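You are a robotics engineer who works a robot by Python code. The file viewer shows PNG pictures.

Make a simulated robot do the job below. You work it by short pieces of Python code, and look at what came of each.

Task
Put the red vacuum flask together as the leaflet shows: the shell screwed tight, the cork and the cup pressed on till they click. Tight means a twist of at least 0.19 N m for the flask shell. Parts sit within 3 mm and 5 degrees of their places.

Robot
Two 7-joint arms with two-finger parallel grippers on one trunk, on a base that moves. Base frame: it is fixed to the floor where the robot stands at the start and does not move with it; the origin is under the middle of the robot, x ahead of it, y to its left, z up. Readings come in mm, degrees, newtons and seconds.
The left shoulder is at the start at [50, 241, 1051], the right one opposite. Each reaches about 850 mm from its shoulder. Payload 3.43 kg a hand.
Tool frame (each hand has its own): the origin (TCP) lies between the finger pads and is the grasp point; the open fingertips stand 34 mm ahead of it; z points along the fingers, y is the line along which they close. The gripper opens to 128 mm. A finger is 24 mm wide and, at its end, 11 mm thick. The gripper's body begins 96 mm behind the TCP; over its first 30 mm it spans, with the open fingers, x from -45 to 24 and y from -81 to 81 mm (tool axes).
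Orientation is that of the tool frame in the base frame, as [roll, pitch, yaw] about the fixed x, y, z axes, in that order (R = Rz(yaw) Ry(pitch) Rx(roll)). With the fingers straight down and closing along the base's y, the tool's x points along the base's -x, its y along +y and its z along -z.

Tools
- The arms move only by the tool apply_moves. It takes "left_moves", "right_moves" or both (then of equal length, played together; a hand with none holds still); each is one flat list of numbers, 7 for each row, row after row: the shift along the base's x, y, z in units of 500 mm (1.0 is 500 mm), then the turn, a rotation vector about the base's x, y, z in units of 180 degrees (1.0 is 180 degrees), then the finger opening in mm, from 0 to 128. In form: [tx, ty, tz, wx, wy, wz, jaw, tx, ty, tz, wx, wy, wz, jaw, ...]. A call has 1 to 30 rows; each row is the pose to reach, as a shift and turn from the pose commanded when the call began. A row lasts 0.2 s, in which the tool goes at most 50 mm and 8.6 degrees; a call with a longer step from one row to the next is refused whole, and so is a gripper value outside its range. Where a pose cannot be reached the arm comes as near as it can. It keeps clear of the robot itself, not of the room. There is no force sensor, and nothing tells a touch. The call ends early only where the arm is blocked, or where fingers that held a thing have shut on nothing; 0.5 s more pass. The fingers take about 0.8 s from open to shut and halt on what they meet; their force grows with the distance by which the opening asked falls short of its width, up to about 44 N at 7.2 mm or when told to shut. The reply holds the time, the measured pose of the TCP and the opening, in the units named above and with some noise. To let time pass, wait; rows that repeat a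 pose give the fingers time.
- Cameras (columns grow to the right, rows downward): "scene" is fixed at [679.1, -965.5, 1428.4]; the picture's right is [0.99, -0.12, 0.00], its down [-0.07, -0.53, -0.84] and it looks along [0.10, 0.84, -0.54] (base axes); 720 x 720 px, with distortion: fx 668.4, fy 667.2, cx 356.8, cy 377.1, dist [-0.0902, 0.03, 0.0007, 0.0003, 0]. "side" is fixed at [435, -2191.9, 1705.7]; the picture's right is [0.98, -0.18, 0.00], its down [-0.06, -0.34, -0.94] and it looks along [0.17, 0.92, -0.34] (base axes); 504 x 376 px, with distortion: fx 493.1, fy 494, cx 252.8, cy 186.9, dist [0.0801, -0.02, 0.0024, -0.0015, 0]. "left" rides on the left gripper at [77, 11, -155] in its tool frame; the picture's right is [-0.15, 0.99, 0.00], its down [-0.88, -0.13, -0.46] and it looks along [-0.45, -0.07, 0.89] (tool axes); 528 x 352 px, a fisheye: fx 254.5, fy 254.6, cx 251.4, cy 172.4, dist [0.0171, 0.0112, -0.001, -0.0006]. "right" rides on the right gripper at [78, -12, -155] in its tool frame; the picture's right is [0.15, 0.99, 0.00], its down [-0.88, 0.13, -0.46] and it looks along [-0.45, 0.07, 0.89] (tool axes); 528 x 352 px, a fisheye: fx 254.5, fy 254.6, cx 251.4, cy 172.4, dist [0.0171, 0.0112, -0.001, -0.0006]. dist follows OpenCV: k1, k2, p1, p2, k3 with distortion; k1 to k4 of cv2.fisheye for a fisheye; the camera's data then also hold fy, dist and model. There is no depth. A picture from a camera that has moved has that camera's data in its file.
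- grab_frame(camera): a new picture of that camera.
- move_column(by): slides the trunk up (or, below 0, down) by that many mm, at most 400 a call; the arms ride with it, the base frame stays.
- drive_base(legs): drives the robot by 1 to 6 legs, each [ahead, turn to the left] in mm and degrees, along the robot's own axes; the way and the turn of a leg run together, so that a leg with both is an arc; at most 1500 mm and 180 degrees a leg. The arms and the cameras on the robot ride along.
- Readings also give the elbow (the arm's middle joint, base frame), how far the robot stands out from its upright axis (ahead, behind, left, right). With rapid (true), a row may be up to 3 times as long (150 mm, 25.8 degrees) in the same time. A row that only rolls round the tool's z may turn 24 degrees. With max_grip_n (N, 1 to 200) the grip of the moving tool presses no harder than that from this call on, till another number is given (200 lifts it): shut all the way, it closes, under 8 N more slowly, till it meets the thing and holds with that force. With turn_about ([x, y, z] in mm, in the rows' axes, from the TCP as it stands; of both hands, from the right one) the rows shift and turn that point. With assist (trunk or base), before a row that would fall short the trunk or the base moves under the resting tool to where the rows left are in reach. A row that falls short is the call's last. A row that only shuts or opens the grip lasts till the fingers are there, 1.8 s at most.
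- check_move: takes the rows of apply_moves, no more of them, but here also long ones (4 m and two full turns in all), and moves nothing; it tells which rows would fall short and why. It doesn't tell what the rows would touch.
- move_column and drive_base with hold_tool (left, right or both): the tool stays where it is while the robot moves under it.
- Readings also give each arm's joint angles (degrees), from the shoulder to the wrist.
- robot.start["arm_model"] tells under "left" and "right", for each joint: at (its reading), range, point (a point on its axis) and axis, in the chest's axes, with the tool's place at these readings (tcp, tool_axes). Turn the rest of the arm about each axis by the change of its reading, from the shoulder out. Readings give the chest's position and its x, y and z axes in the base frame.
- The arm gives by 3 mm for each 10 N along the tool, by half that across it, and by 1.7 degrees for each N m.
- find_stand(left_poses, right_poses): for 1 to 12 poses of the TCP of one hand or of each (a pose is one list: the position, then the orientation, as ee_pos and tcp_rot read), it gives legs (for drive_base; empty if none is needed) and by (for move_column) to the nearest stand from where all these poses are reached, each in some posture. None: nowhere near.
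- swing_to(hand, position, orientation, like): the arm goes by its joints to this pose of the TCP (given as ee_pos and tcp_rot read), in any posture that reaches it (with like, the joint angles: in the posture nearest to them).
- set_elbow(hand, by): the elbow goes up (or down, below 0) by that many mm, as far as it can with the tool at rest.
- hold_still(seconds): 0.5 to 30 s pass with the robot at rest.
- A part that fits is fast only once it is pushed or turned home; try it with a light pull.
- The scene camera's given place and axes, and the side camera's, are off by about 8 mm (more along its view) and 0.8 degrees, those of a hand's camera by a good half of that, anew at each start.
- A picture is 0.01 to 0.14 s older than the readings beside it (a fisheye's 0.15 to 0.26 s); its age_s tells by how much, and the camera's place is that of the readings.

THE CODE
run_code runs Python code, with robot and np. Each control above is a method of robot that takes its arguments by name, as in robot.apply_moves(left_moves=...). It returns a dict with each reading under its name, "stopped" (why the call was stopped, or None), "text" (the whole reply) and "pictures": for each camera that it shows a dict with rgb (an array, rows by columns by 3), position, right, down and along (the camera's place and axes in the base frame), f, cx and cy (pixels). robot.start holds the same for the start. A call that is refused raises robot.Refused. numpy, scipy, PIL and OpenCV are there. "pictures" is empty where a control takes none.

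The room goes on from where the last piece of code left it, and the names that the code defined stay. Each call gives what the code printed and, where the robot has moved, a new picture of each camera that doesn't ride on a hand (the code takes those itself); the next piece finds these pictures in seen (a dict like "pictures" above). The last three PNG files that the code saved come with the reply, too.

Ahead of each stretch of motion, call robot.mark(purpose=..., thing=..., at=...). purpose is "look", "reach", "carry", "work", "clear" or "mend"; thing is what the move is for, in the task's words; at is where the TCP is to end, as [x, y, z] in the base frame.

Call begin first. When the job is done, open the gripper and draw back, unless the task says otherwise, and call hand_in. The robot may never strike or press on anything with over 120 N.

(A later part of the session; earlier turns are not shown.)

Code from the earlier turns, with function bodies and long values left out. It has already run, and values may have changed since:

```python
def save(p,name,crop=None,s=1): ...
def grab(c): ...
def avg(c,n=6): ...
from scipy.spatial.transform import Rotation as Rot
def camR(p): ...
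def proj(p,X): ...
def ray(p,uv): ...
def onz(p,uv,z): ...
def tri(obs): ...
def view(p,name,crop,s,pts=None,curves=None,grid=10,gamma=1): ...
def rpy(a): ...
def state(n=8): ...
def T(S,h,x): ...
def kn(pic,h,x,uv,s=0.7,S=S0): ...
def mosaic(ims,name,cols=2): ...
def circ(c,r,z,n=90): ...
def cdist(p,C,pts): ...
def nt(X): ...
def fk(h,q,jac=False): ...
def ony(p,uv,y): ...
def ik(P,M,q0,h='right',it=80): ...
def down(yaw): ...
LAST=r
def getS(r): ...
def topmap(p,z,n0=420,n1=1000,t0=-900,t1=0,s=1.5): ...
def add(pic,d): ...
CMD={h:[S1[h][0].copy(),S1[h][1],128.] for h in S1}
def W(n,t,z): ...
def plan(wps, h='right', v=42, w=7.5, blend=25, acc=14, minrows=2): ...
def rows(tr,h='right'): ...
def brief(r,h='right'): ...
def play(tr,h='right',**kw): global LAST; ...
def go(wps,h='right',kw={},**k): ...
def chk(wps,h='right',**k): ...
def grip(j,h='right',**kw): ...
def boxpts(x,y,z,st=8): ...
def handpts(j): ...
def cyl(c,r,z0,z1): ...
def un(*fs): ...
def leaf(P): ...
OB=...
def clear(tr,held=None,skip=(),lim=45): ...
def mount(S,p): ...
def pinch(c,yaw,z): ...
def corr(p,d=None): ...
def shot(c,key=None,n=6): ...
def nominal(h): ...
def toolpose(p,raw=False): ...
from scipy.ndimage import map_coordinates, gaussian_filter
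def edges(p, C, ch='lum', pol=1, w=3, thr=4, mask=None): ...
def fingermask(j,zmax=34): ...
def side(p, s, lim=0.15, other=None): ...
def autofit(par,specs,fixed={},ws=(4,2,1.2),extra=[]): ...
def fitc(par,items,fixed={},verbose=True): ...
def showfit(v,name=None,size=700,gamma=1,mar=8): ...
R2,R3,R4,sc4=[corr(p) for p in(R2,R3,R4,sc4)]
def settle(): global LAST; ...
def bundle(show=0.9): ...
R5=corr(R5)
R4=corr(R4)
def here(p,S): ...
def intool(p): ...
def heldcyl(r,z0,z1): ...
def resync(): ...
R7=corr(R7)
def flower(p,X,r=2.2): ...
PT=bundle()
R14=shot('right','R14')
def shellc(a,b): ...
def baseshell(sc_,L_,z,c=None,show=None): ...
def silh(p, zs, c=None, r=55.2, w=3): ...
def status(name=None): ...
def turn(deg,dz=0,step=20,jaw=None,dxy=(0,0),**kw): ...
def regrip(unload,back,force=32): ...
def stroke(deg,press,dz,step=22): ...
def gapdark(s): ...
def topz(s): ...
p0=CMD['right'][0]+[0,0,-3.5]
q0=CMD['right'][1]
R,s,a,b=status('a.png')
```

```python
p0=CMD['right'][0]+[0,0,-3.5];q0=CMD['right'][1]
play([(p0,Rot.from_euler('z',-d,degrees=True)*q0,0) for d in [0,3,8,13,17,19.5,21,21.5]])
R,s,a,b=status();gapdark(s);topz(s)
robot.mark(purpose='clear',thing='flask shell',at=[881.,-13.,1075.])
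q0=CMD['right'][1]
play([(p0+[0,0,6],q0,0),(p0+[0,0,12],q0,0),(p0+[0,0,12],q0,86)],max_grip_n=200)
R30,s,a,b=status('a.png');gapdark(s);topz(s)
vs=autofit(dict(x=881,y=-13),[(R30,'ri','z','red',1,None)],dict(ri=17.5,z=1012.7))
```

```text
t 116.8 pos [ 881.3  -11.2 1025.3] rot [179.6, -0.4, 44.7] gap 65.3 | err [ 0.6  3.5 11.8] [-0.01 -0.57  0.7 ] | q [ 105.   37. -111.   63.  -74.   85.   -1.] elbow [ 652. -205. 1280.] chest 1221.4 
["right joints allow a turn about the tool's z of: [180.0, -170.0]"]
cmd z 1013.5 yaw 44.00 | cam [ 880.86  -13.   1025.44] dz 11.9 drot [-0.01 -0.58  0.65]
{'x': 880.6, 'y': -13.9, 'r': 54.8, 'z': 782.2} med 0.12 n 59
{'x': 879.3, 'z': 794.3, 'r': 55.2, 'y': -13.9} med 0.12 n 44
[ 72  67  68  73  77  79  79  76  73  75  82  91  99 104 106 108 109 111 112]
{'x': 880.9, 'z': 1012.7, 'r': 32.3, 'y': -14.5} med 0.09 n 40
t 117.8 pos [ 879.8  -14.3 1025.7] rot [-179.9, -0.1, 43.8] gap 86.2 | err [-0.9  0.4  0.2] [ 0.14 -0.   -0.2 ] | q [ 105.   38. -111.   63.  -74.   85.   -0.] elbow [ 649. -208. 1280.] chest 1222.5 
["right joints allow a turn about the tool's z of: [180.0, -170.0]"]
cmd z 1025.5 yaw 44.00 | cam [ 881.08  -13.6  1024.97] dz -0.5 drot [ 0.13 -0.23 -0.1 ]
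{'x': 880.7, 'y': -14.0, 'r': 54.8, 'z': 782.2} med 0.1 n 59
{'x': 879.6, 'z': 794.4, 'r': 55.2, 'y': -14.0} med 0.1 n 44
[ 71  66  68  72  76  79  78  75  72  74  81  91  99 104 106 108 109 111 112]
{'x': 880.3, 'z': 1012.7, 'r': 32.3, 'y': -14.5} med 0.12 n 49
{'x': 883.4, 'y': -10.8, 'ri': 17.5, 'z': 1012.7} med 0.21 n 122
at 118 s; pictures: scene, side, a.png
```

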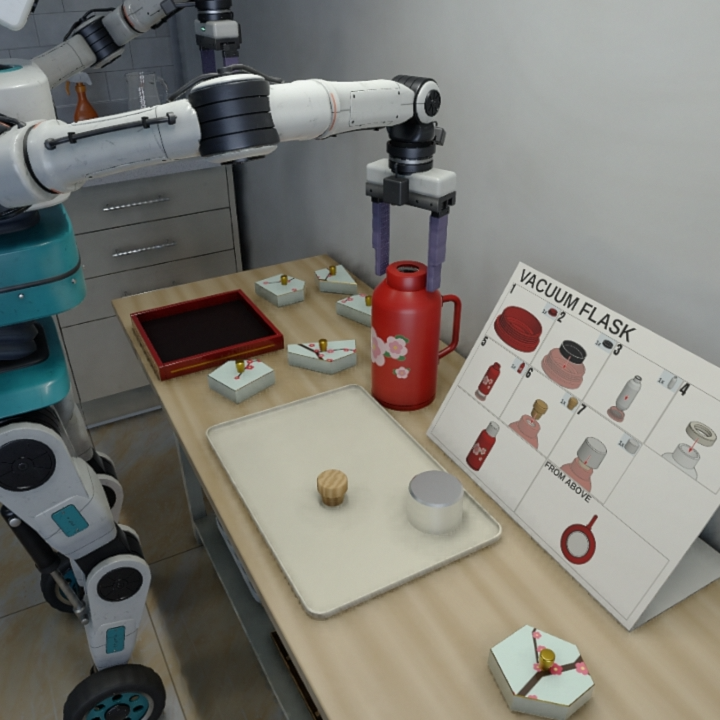

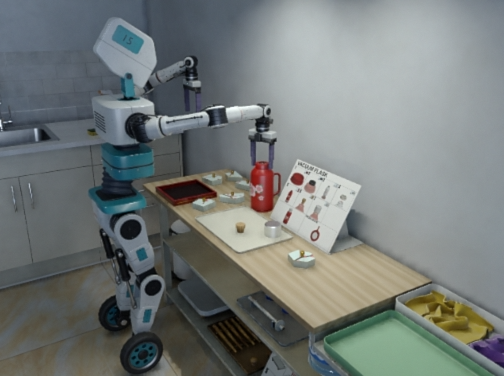

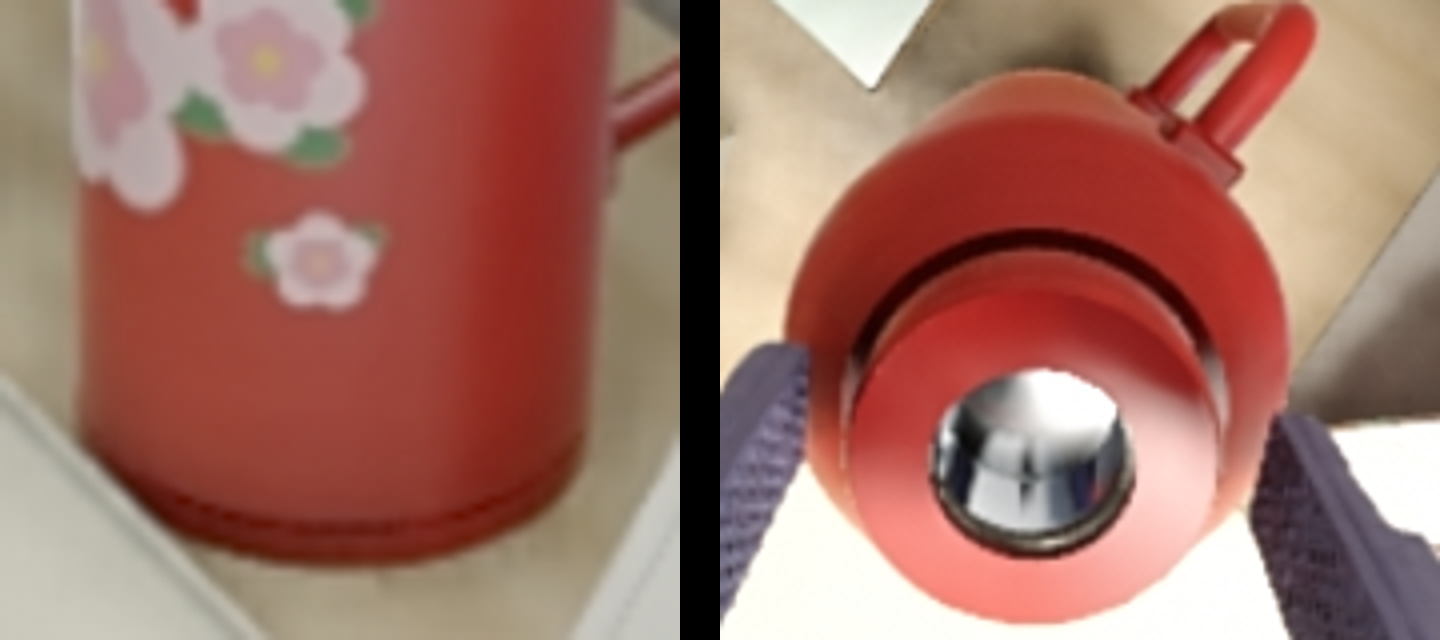

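```python
sc30=shot('scene','sc30',12)
Ck=PT['corktop'][:2].copy()
mosaic([view(sc30,None,(307,460,359,514),13,curves=[circ(Ck,21.5,817.2,40),circ(Ck,21.5,803,40),circ(Ck,15,785.3,40)]),view(sc30,None,(307,460,359,514),13,grid=0),view(corr(R2),None,(0,112,52,164),13,curves=[circ(Ck,21.5,817.2,40),circ(Ck,21.5,803,40),circ(Ck,15,785.3,40)],gamma=1.5),view(R30,None,(215,130,283,198),10,grid=0,gamma=.7)],'a.png')
Cb=np.array([881.5,-12.3])
OB.pop('liner');OB['flask']=un(cyl(Cb,56,780,972),cyl(Cb,45,780,988),cyl(Cb,33,780,1013))
p0=CMD['right'][0].copy()
wp=[(np.r_[p0[:2],1082],down(55),86),(W(700,-440,1050),down(100),72),(np.r_[Ck,920],down(140),64),(np.r_[Ck,866],down(145),62)]
clear(plan(wp,v=15,w=2.7,blend=25));chk(wp)
```

```text
clear 41 {('flask', 'fing'): (9, 0), ('cork', 'fing'): (17, 40)}
17 rows: every row is in reach
at 118 s; pictures: scene, side, a.png
```

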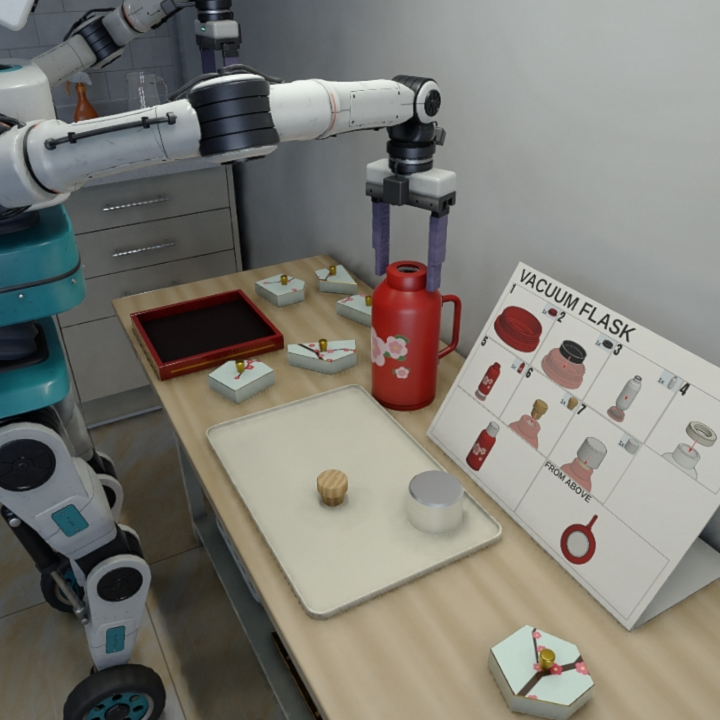

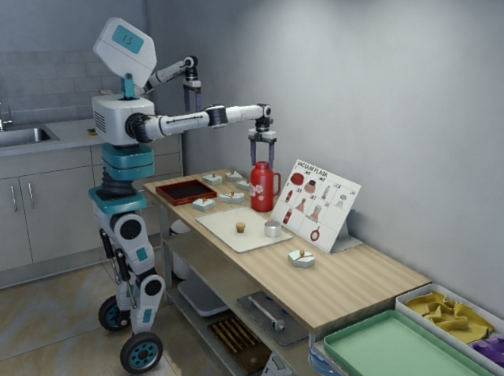

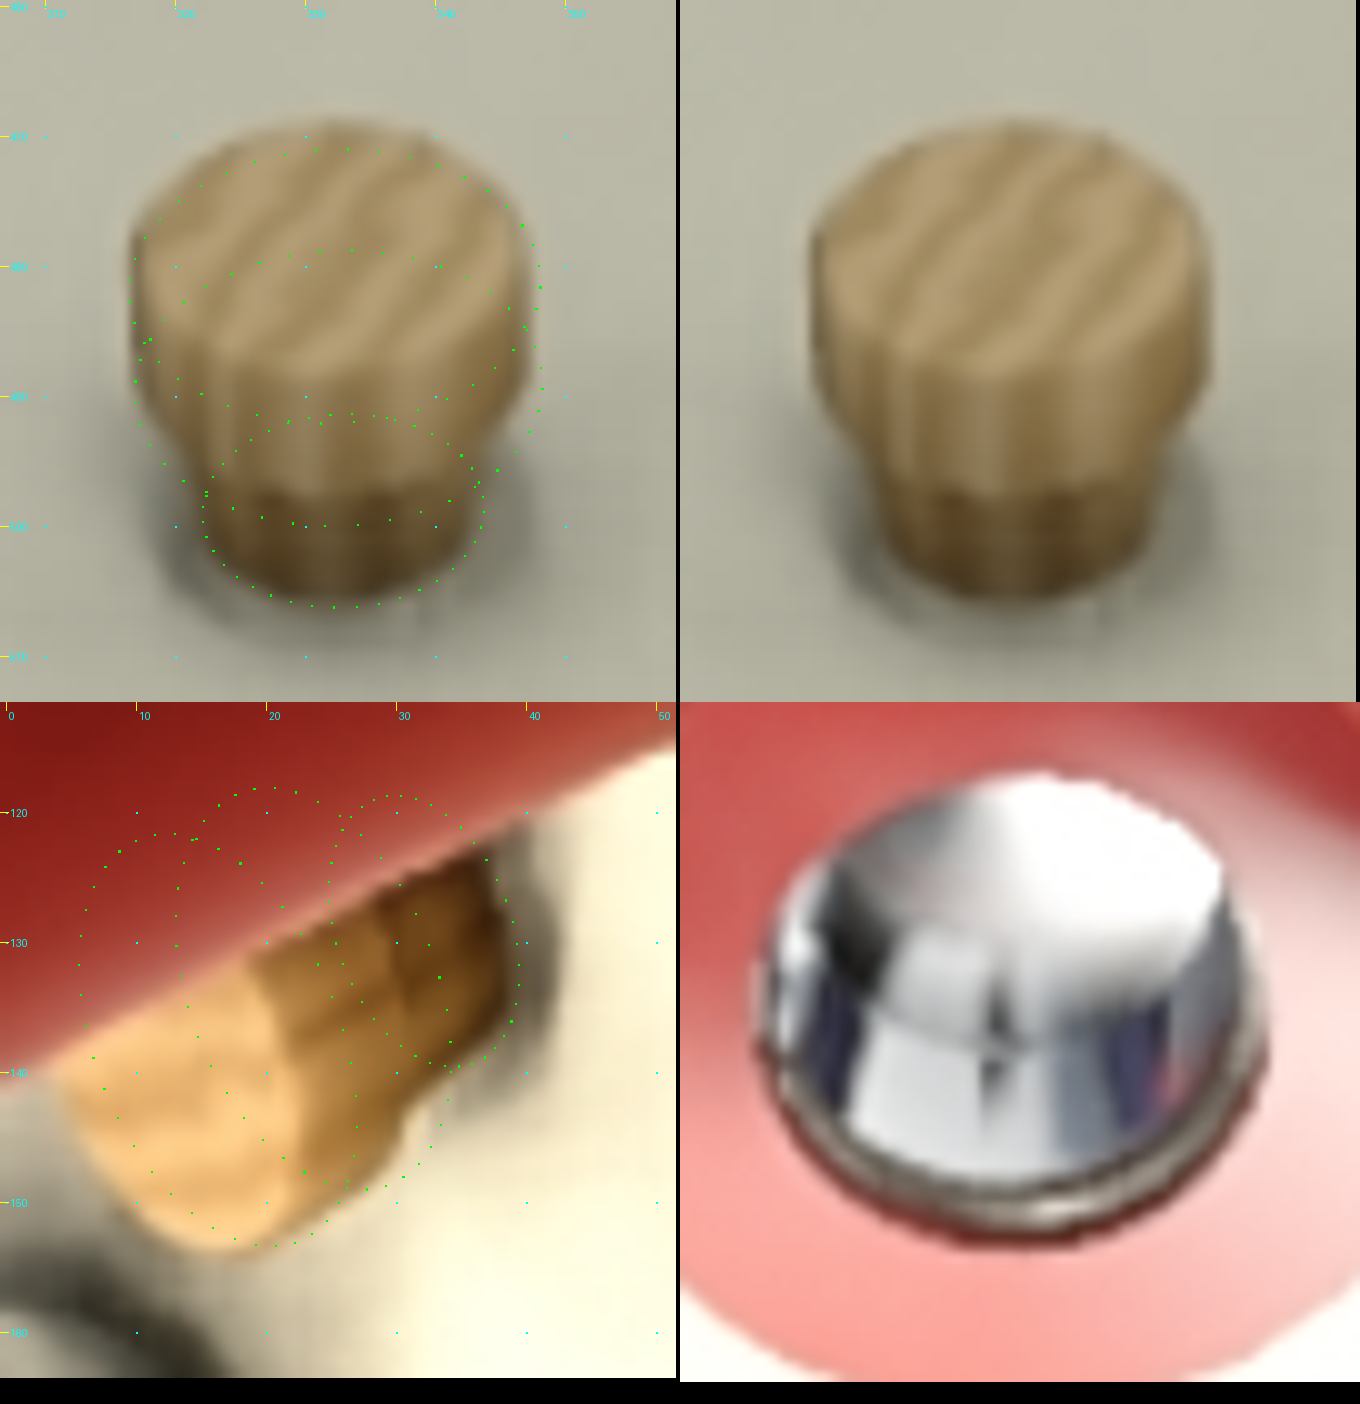

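```python
robot.mark(purpose='reach',thing='cork',at=[735.5,-266.8,843.])
off=np.array([1,1,0])
wp=[(np.r_[p0[:2],1085],down(55),86),(W(700,-440,1050),down(100),72),(np.r_[Ck,925]-off,down(140),64),(np.r_[Ck,870]-off,down(145),62)]
go(wp,blend=25);S31=settle();R31=shot('right','R31');sc31=shot('scene','sc31');a,b=toolpose(R31);print(a,b.as_euler('xyz',degrees=True))
fm=fingermask(62);R5=corr(R5);R14=corr(R14)
ck=autofit(dict(x=Ck[0],y=Ck[1],r=21,z1=820,z2=807),[(R31,'r','z1','yel',-1,side(R31,-1,.1,fm)),(R31,'r','z2','yel',-1,side(R31,1,.1,fm)),(sc30,'r','z1','yel',-1,side(sc30,-1,.1)),(sc30,'r','z2','lum',-1,side(sc30,1,.85)),(R5,'r','z1','yel',-1,side(R5,-1,.1)),(R5,'r','z2','yel',-1,side(R5,1,.1))])
ck2=autofit(dict(x=ck['x'],y=ck['y']),[(R31,'r','z1','yel',-1,side(R31,-1,.1,fm)),(R31,'r','z2','yel',-1,side(R31,1,.1,fm))],dict(r=ck['r'],z1=ck['z1'],z2=ck['z2']))
showfit(ck,'a.png',size=600)
```

```text
t 121.8 pos [ 735.1 -265.5  868.5] rot [180.0, -0.2, 144.8] gap 61.1 | err [ 0.25  2.31 -1.5 ] [ 0.12  0.16 -0.2 ] | q [  96.   87. -118.  100.  -94.   68. -110.] elbow [ 496. -408. 1216.] chest 1222.9 
["right joints allow a turn about the tool's z of: [280.0, -60.0]"]
t 122.3 pos [ 735.1 -265.3  868.5] rot [180.0, -0.2, 144.7] gap 61.1 | err [ 0.25  2.51 -1.5 ] [ 0.12  0.16 -0.3 ] | q [  96.   87. -118.  100.  -94.   68. -110.] elbow [ 496. -408. 1216.] chest 1222.9 
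[ 737.07 -265.99  868.49] [179.84  -0.26 144.69]
{'x': 736.5, 'y': -265.4, 'r': 20.7, 'z1': 820.6, 'z2': 805.8} med 0.2 n 305
{'x': 736.8, 'y': -265.3, 'r': 20.7, 'z1': 820.6, 'z2': 805.8} med 0.1 n 115
at 122 s; pictures: scene, side, a.png
```

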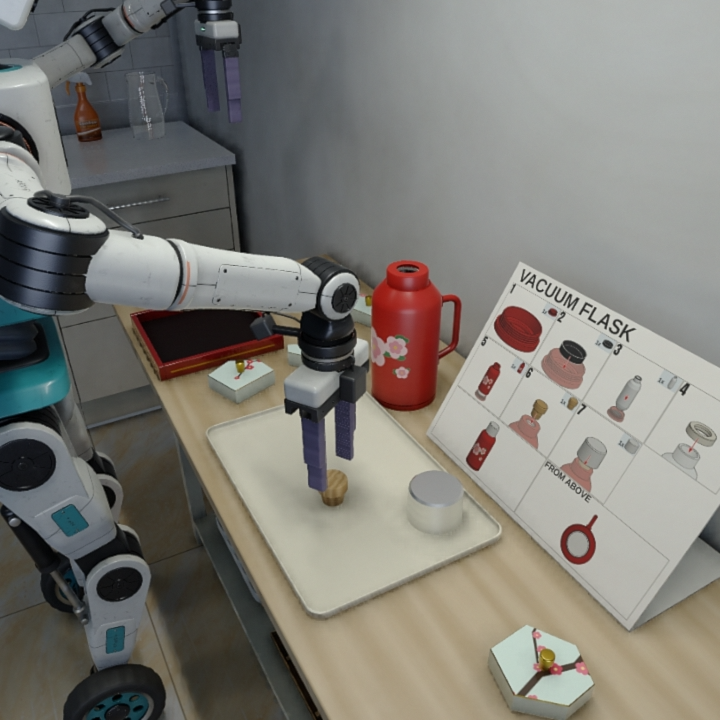

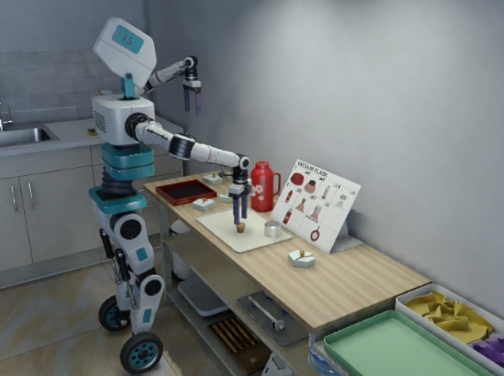

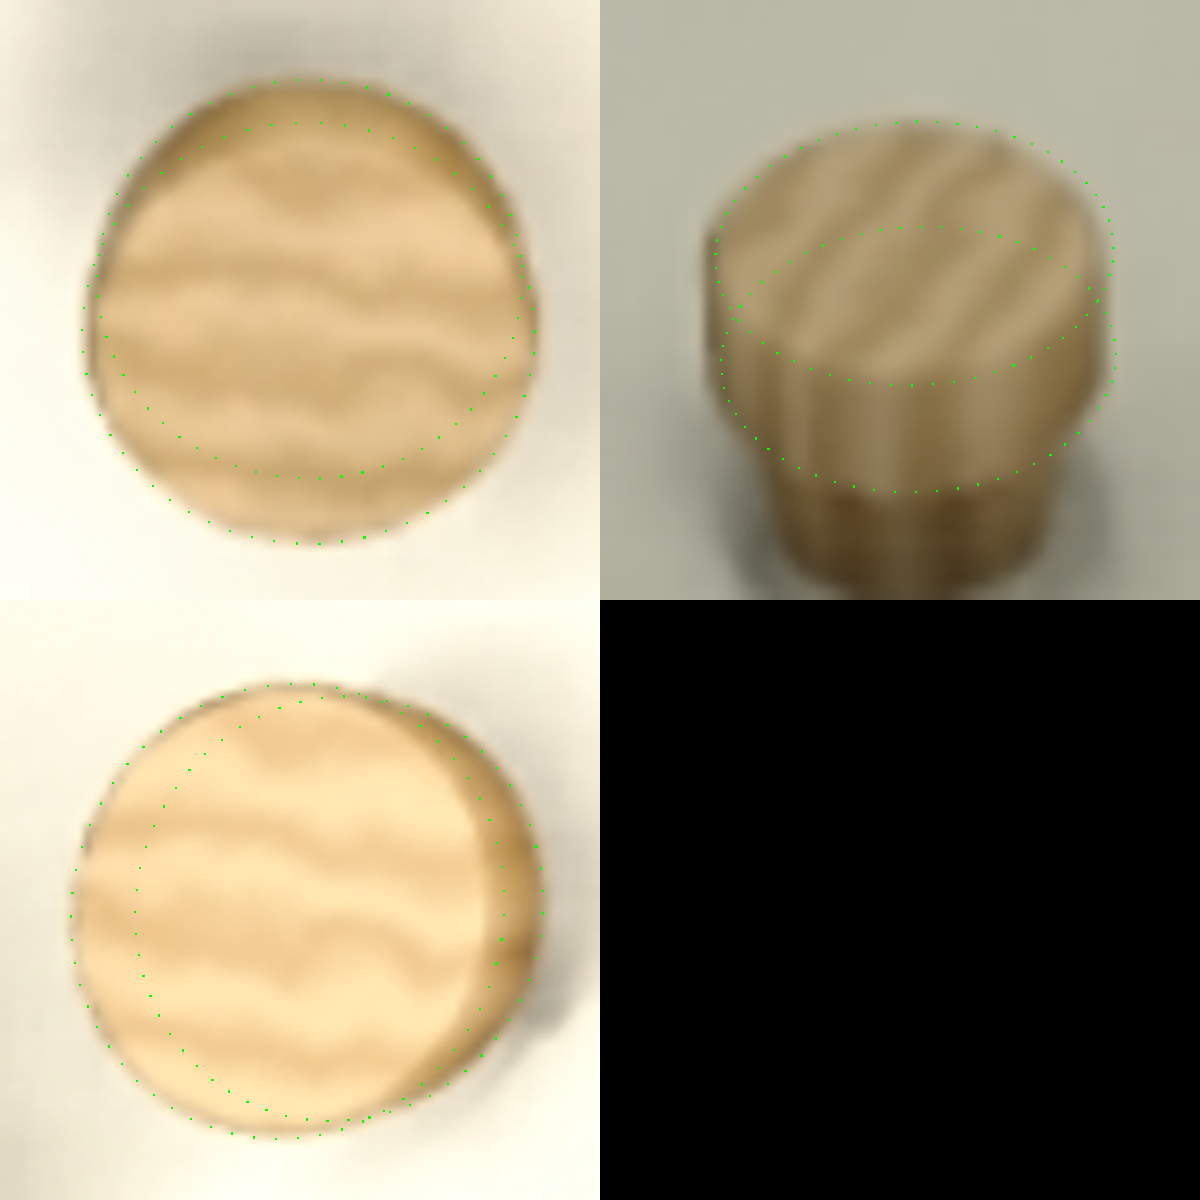

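```python
go([(CMD['right'][0]+np.r_[ck2['x'],ck2['y'],841.3]-a,None,54)],acc=8)
grip(0,max_grip_n=40)
R32=shot('right','R32');a32,b=toolpose(R32);print(a32,b.as_euler('xyz',degrees=True));p=intool(R32);fm=fingermask(41)
z1=820.6-a32[2]
vk=autofit(dict(x=0,y=0),[(p,'r','z1','yel',-1,side(p,-1,.1,fm)),(p,'r','z2','yel',-1,side(p,1,.1,fm))],dict(r=20.7,z1=z1,z2=z1-14.8))
assert 36<LAST['right_finger_gap']<44
robot.mark(purpose='carry',thing='cork',at=[881.5,-12.5,1048.])
OB.pop('cork');p0=CMD['right'][0].copy();tg=np.r_[Cb-[.6,1.2],0]
wp=[(p0+[0,0,60],None,None),(W(700,-430,1075),down(156),None),(W(770,-372,1112),down(162),None),(tg+[0,0,1108],down(165),None),(tg+[0,0,1090],None,None)]
clear(plan(wp,v=15),heldcyl(21,20,56))
go(wp,acc=9);S33=settle();R33=shot('right','R33');sc33=shot('scene','sc33');a,b=toolpose(R33);print(a,b.as_euler('xyz',degrees=True),'cork',a+b.apply([vk['x'],-vk['y'],56]))
kc=lambda a,b:[a+b.apply(circ((vk['x'],-vk['y']),r,z,30)) for r,z in[(20.7,-z1),(14.5,56)]]
mosaic([view(R32,None,(200,100,300,200),7,grid=0),view(R33,None,(200,100,300,200),7,curves=[circ(Cb,17.5,1012.7,40),circ(Cb,32.3,1012.2,60)]),view(sc33,None,(375,220,440,290),10,curves=kc(a,b)+[circ(Cb,17.5,1012.7,30),circ(Cb,32.3,1012.2,40)])],'a.png')
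```

```text
t 123.5 pos [ 734.8 -265.5  842.1] rot [-179.9, -0.2, 144.7] gap 55.2 | err [ 0.19  1.66 -0.71] [ 0.03  0.22 -0.3 ] | q [  93.   85. -120.   98.  -94.   63. -110.] elbow [ 506. -404. 1216.] chest 1222.9 
["right joints allow a turn about the tool's z of: [280.0, -60.0]"]
t 124.4 pos [ 734.8 -265.5  842. ] rot [-179.9, -0.2, 144.7] gap 39.6 | err [ 0.19  1.66 -0.81] [ 0.03  0.22 -0.3 ] | q [  93.   85. -120.   98.  -94.   63. -110.] elbow [ 506. -404. 1216.] chest 1222.9 
["right joints allow a turn about the tool's z of: [280.0, -60.0]"]
[ 735.45 -266.25  841.39] [-179.97   -0.37  144.6 ]
{'x': -0.5, 'y': -0.3, 'r': 20.7, 'z1': -20.8, 'z2': -35.6} med 0.19 n 85
clear 32 {('flask', 'held'): (21, 31), ('flask', 'fing'): (43, 31)}
t 128.0 pos [ 879.7  -12.8 1090.1] rot [-179.8, -0.2, 164.9] gap 39.7 | err [-1.2  0.7  0.1] [-0.14  0.25 -0.1 ] | q [ 108.   36. -105.   59.  -75.   94. -122.] elbow [ 647. -200. 1299.] chest 1222.9 
["right joints allow a turn about the tool's z of: [300.0, -50.0]"]
t 128.5 pos [ 879.6  -12.7 1090.2] rot [-179.8, -0.2, 164.9] gap 39.7 | err [-1.3  0.8  0.2] [-0.14  0.25 -0.1 ] | q [ 108.   36. -105.   59.  -75.   94. -122.] elbow [ 647. -200. 1299.] chest 1222.9 
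[ 881.24  -12.14 1089.68] [-179.74   -0.27  164.77] cork [ 881.47  -12.17 1033.68]
at 129 s; pictures: scene, side, a.png
```

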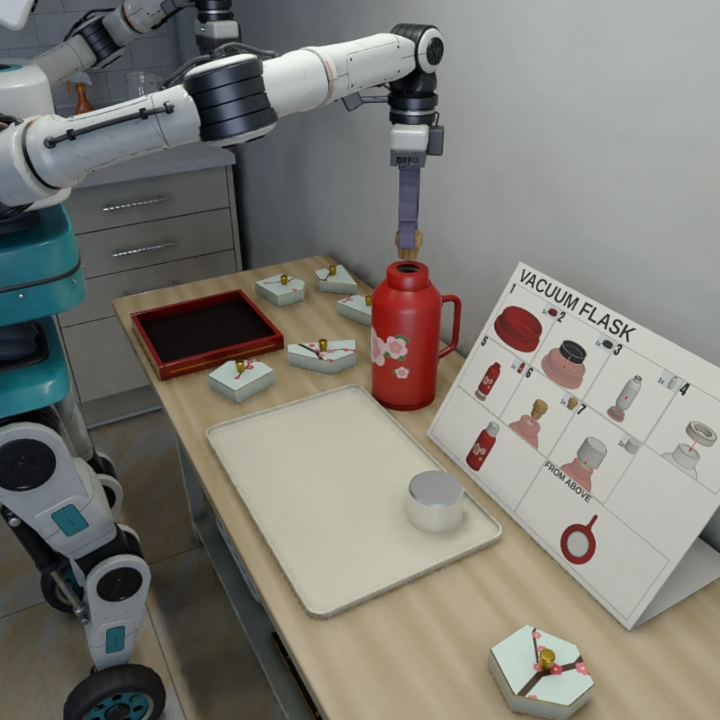

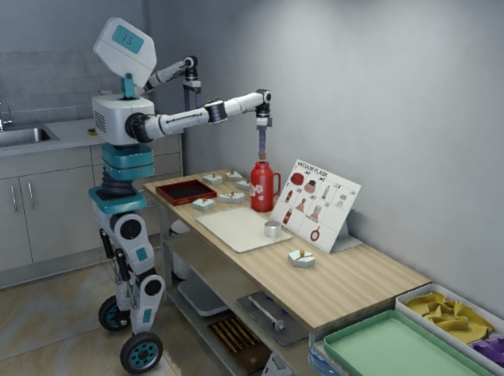

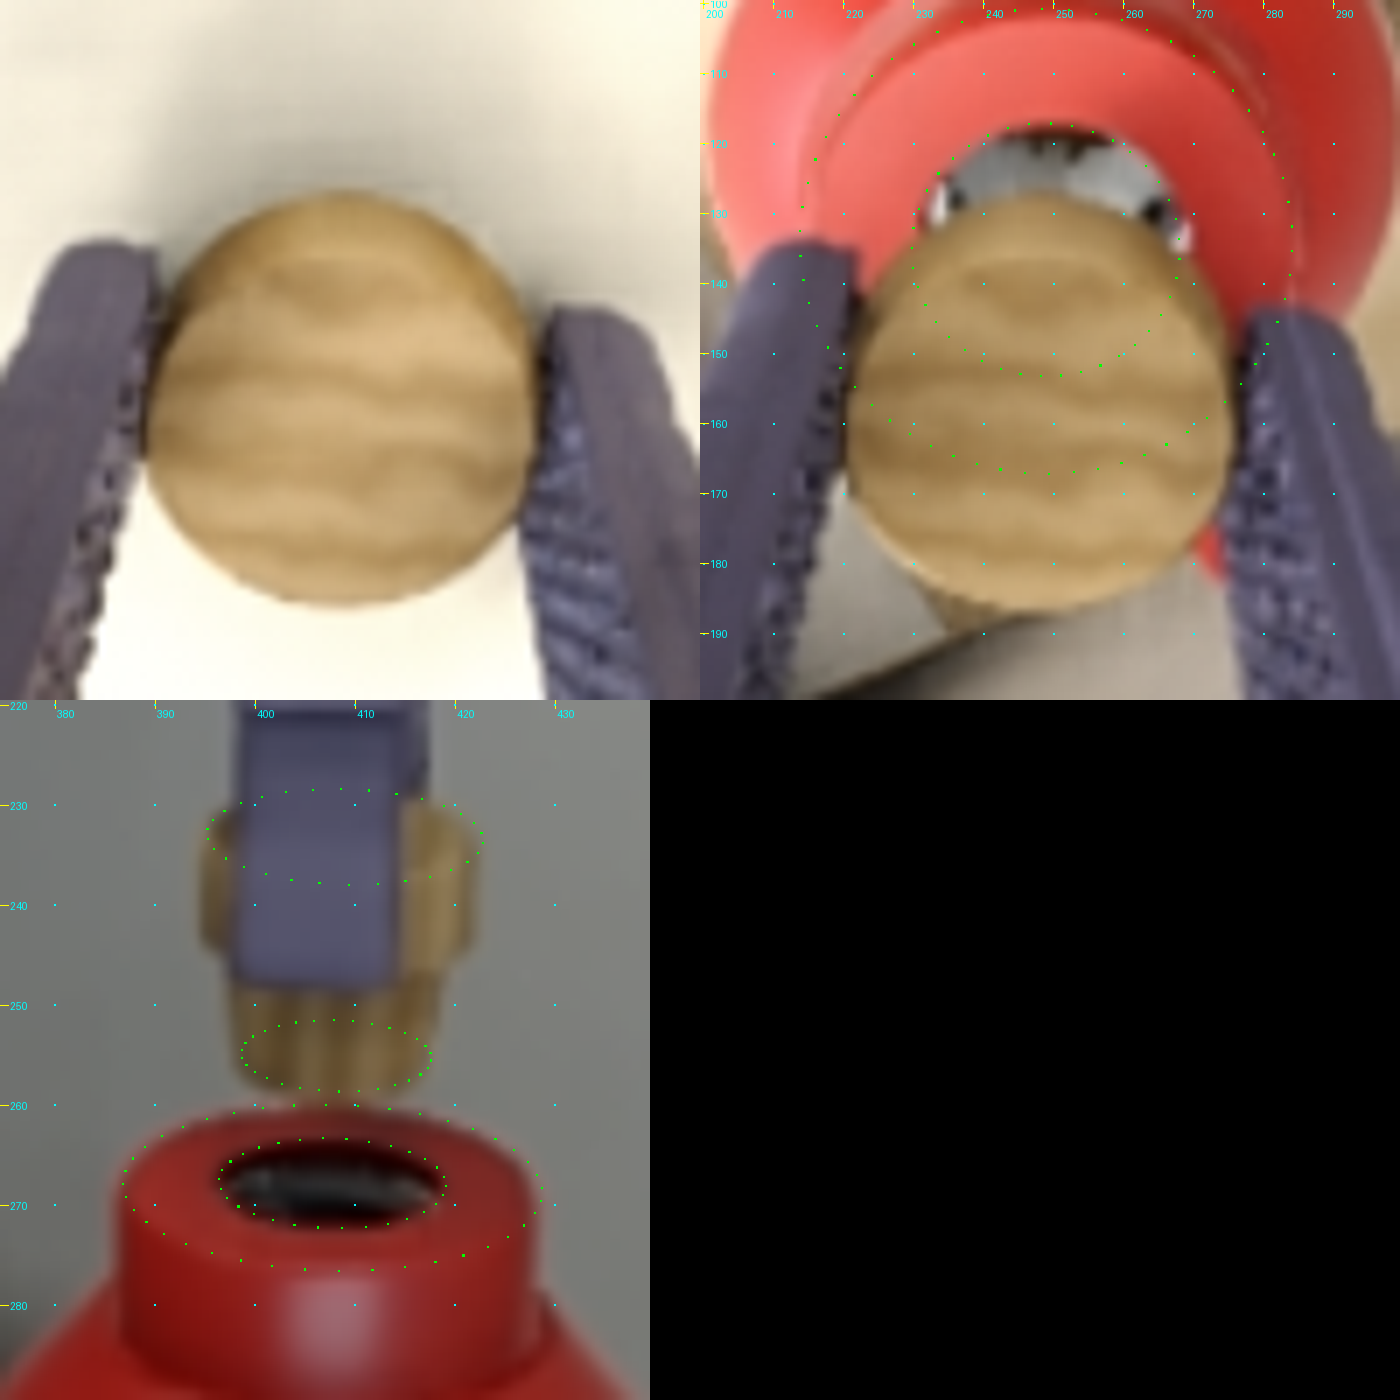

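```python
def st2(name=None,crop=(375,232,440,302)):
    R=shot('right',None,3);s=shot('scene',None,8);a,b=toolpose(R)
    print('cmd z %.1f'%CMD['right'][0][2],'| cam',a,'dz %.1f'%(a[2]-CMD['right'][0][2]),'drot',np.degrees((b*CMD['right'][1].inv()).as_rotvec()))
    vb=autofit(dict(x=Cb[0],z=782.2),[(s,'r','z','g',1,side(s,1,0))],dict(r=54.8,y=-14),ws=(4,1.2))
    if name: mosaic([view(s,None,crop,10,grid=10),view(R,None,(185,90,315,220),5.3,grid=0)],name)
    return R,s,a,b
def vert(zs,**kw):
    p,q,j=CMD['right'];return play([(np.r_[p[:2],z],q,j) for z in zs],**kw)
robot.mark(purpose='work',thing='cork',at=[881.5,-12.5,1048.])
vert([1085,1076,1068,1062,1057,1053,1050,1047.5,1045.5])
R,s,a,b=st2('a.png')
```

```text
t 130.7 pos [ 880.6  -10.9 1048.6] rot [-179.9, -0.2, 164.7] gap 39.7 | err [-0.3  2.6  3.1] [-0.04  0.22 -0.3 ] | q [ 104.   37. -105.   61.  -77.   90. -122.] elbow [ 648. -204. 1282.] chest 1222.4 
["right joints allow a turn about the tool's z of: [300.0, -50.0]"]
cmd z 1045.5 | cam [ 881.37  -11.26 1048.56] dz 3.1 drot [ 0.05  0.24 -0.25]
{'x': 880.9, 'z': 782.2, 'r': 54.8, 'y': -14.0} med 0.1 n 59
at 131 s; pictures: scene, side, a.png
```

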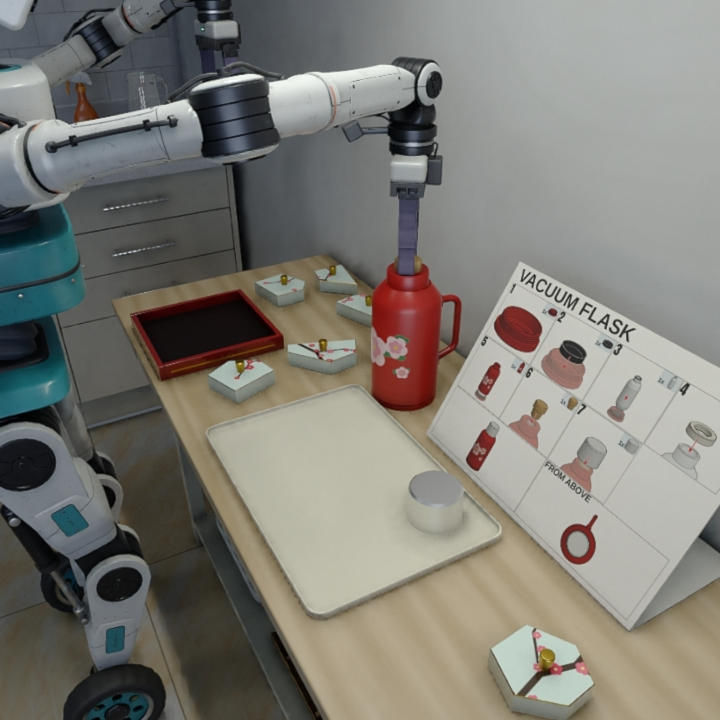

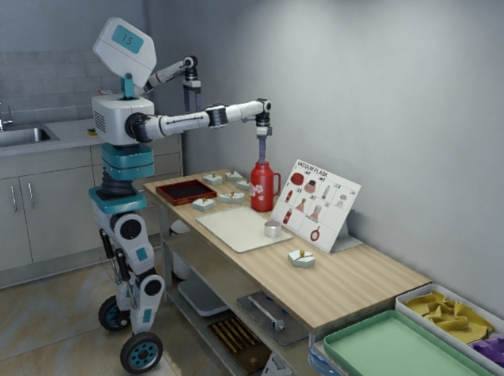

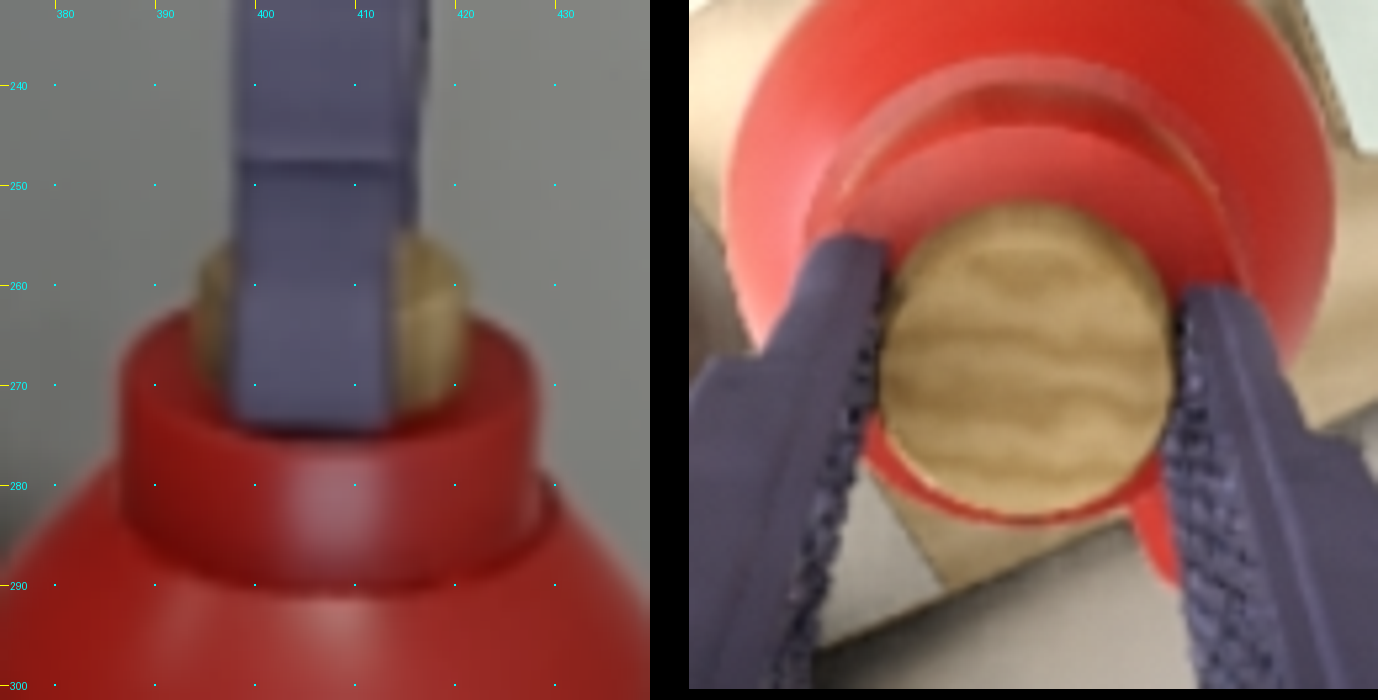

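```python
vert([1042.5,1040,1038.5])
R,s,a,b=st2('a.png')
vert([1043,1048,1050.5,1052,1053])
R,s,a,b=st2('b.png')
view(s,'c.png',(362,340,447,420),8,grid=0,gamma=.7)
```

```text
t 131.6 pos [ 880.3  -10.4 1048.5] rot [-180.0, 0.1, 164.7] gap 39.9 | err [-0.6  3.1 10. ] [-0.03 -0.1  -0.3 ] | q [ 104.   37. -105.   61.  -77.   90. -121.] elbow [ 651. -202. 1281.] chest 1221.6 
["right joints allow a turn about the tool's z of: [300.0, -50.0]"]
cmd z 1038.5 | cam [ 882.05  -10.62 1047.76] dz 9.3 drot [-0.01 -0.12 -0.18]
{'x': 880.9, 'z': 782.2, 'r': 54.8, 'y': -14.0} med 0.1 n 60
t 132.9 pos [ 881.9  -12.1 1050.3] rot [-179.9, -0.2, 164.7] gap 40.2 | err [ 1.   1.4 -2.7] [-0.04  0.22 -0.3 ] | q [ 104.   37. -105.   61.  -77.   90. -121.] elbow [ 650. -200. 1283.] chest 1221.9 
["right joints allow a turn about the tool's z of: [300.0, -50.0]"]
cmd z 1053.0 | cam [ 881.44  -11.32 1049.82] dz -3.2 drot [-0.06  0.29 -0.31]
{'x': 880.8, 'z': 783.5, 'r': 54.8, 'y': -14.0} med 0.16 n 58
at 133 s; pictures: scene, side, a.png, b.png, c.png
```

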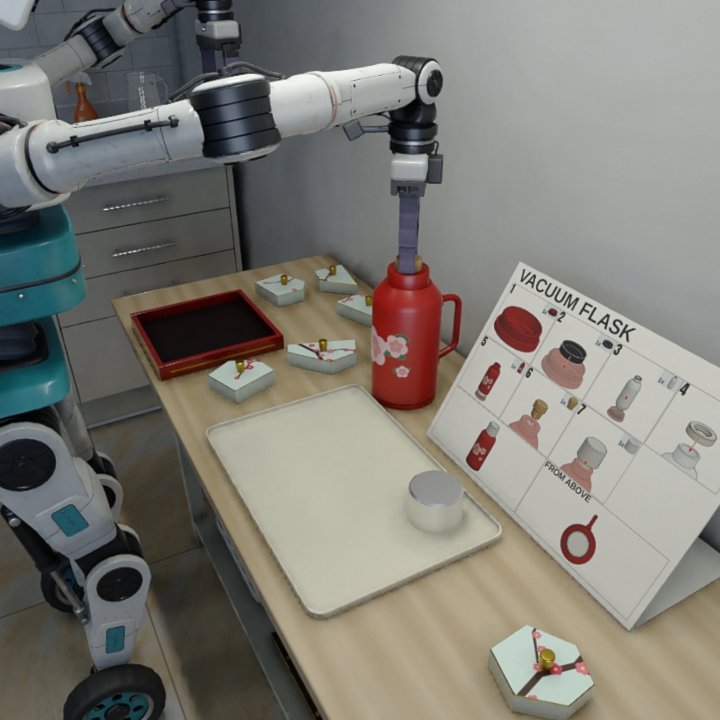

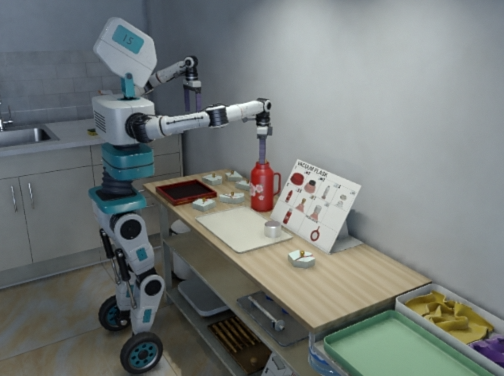

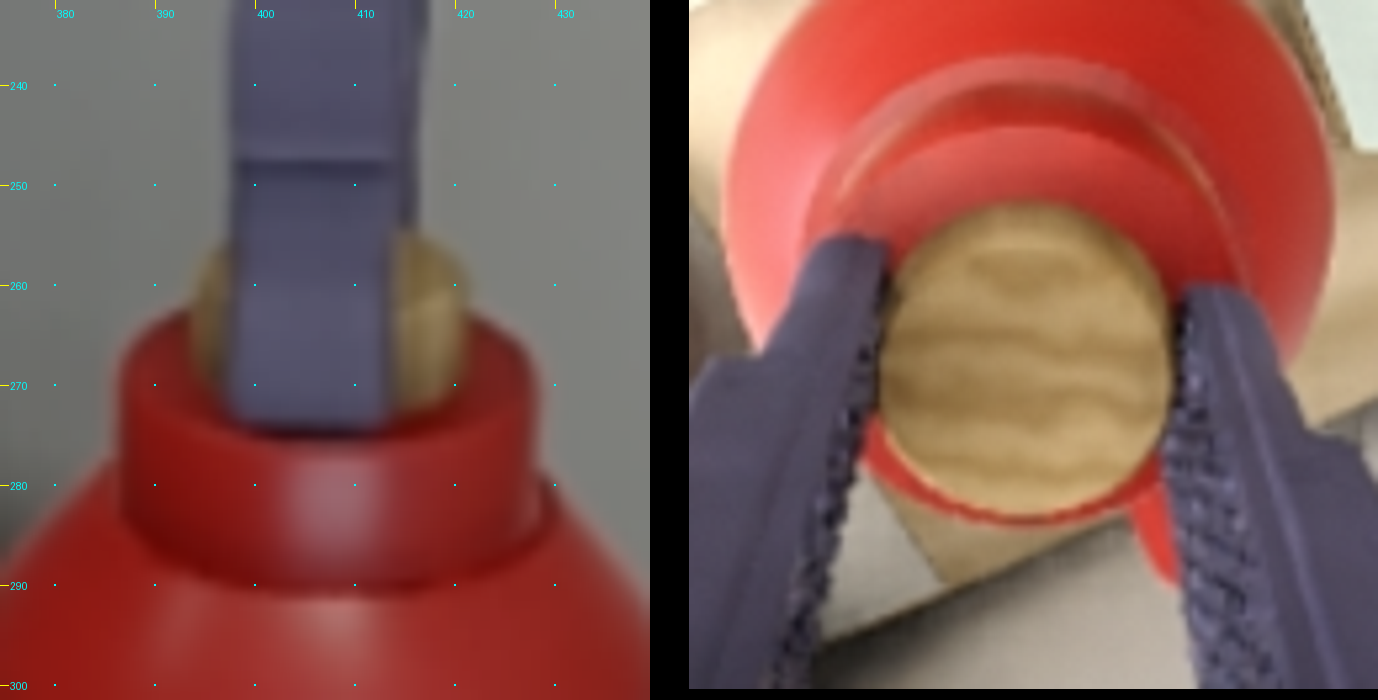

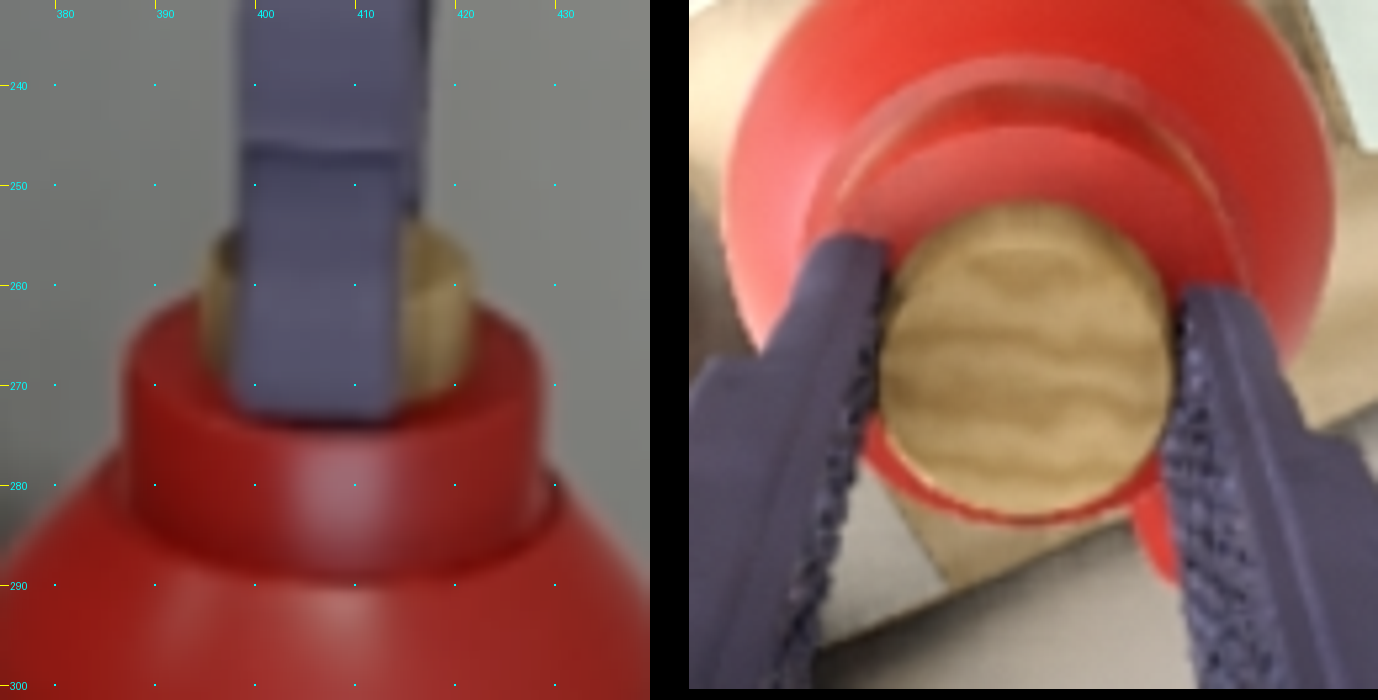

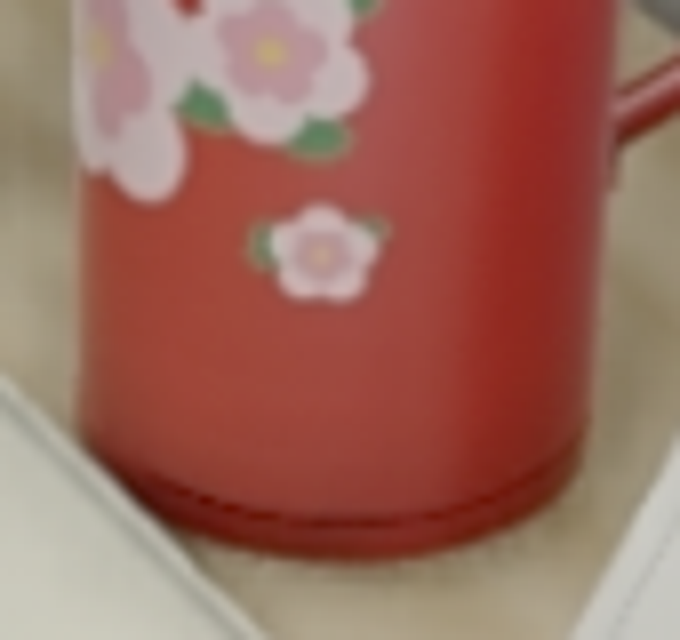

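```python
p,q,j=CMD['right']
play([(np.r_[p[:2],1050.5],q,0),(np.r_[p[:2],1048.6],q,0),(np.r_[p[:2],1048.6],q,62)],max_grip_n=200)
assert LAST['right_finger_gap']>55
R34=shot('right','R34');sc34=shot('scene','sc34')
cu=autofit(dict(x=867,y=-315,r=33,z=835.5),[(sc34,'r','z','yel',1,side(sc34,-1,.3)),(corr(R14),'r','z','lum',-1,side(corr(R14),1,.5)),(corr(R7),'r','z','yel',1,side(corr(R7),1,0)),(corr(R4),'r','z','lum',-1,side(corr(R4),1,0))])
showfit(cu,'b.png',size=500)
Cc=np.array([cu['x'],cu['y']]);assert np.linalg.norm(Cc-[867,-315])<6
robot.mark(purpose='clear',thing='cork',at=[881.,-13.,1095.])
robot.mark(purpose='reach',thing='cup',at=[float(Cc[0]),float(Cc[1]),843.])
p0=CMD['right'][0].copy();OB['flask']=un(OB['flask'],cyl(Cb,21,780,1029))
wp=[(np.r_[p0[:2],1098],None,70),(W(735,-470,1050),down(152),90),(np.r_[Cc,935]-off,down(140),96),(np.r_[Cc,884]-off,down(138),96)]
clear(plan(wp,v=15))
go(wp);S35=settle();R35=shot('right','R35');sc35=shot('scene','sc35');a,b=toolpose(R35);print(a,b.as_euler('xyz',degrees=True))
mosaic([view(R35,None,(180,70,320,210),5,curves=[circ(Cc,cu['r'],cu['z'],50),circ(Cc,37,785.3,50)],gamma=2),view(sc35,None,(375,232,440,302),10,curves=[circ(Cb,20.7,1027.5,30),circ(Cb,20.7,1012.7,30)])],'a.png')
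```

```text
t 134.0 pos [ 880.8  -12.  1048.1] rot [-180.0, -0.1, 164.8] gap 61.8 | err [-0.1  1.5 -0.5] [ 0.03  0.1  -0.2 ] | q [ 104.   37. -105.   61.  -77.   90. -121.] elbow [ 652. -207. 1280.] chest 1222.0 
["right joints allow a turn about the tool's z of: [300.0, -50.0]"]
{'x': 868.5, 'y': -312.6, 'r': 32.6, 'z': 833.6} med 0.21 n 166
clear 31 {('flask', 'fing'): (9, 0), ('cup', 'fing'): (17, 30)}
t 137.1 pos [ 866.7 -312.3  882. ] rot [179.8, -0.1, 137.7] gap 96.3 | err [-0.85  1.29 -2.  ] [ 0.22 -0.06 -0.3 ] | q [  90.   67. -113.   58.  -77.   70. -128.] elbow [ 581. -342. 1216.] chest 1222.7 
["right joints allow a turn about the tool's z of: [300.0, -40.0]"]
t 137.6 pos [ 866.6 -312.3  882.2] rot [179.9, -0.1, 137.7] gap 96.3 | err [-0.95  1.29 -1.8 ] [ 0.14  0.01 -0.3 ] | q [  90.   67. -113.   58.  -77.   70. -128.] elbow [ 581. -342. 1216.] chest 1222.7 
[ 866.88 -310.94  882.33] [179.83  -0.   137.79]
at 138 s; pictures: scene, side, b.png, a.png
```

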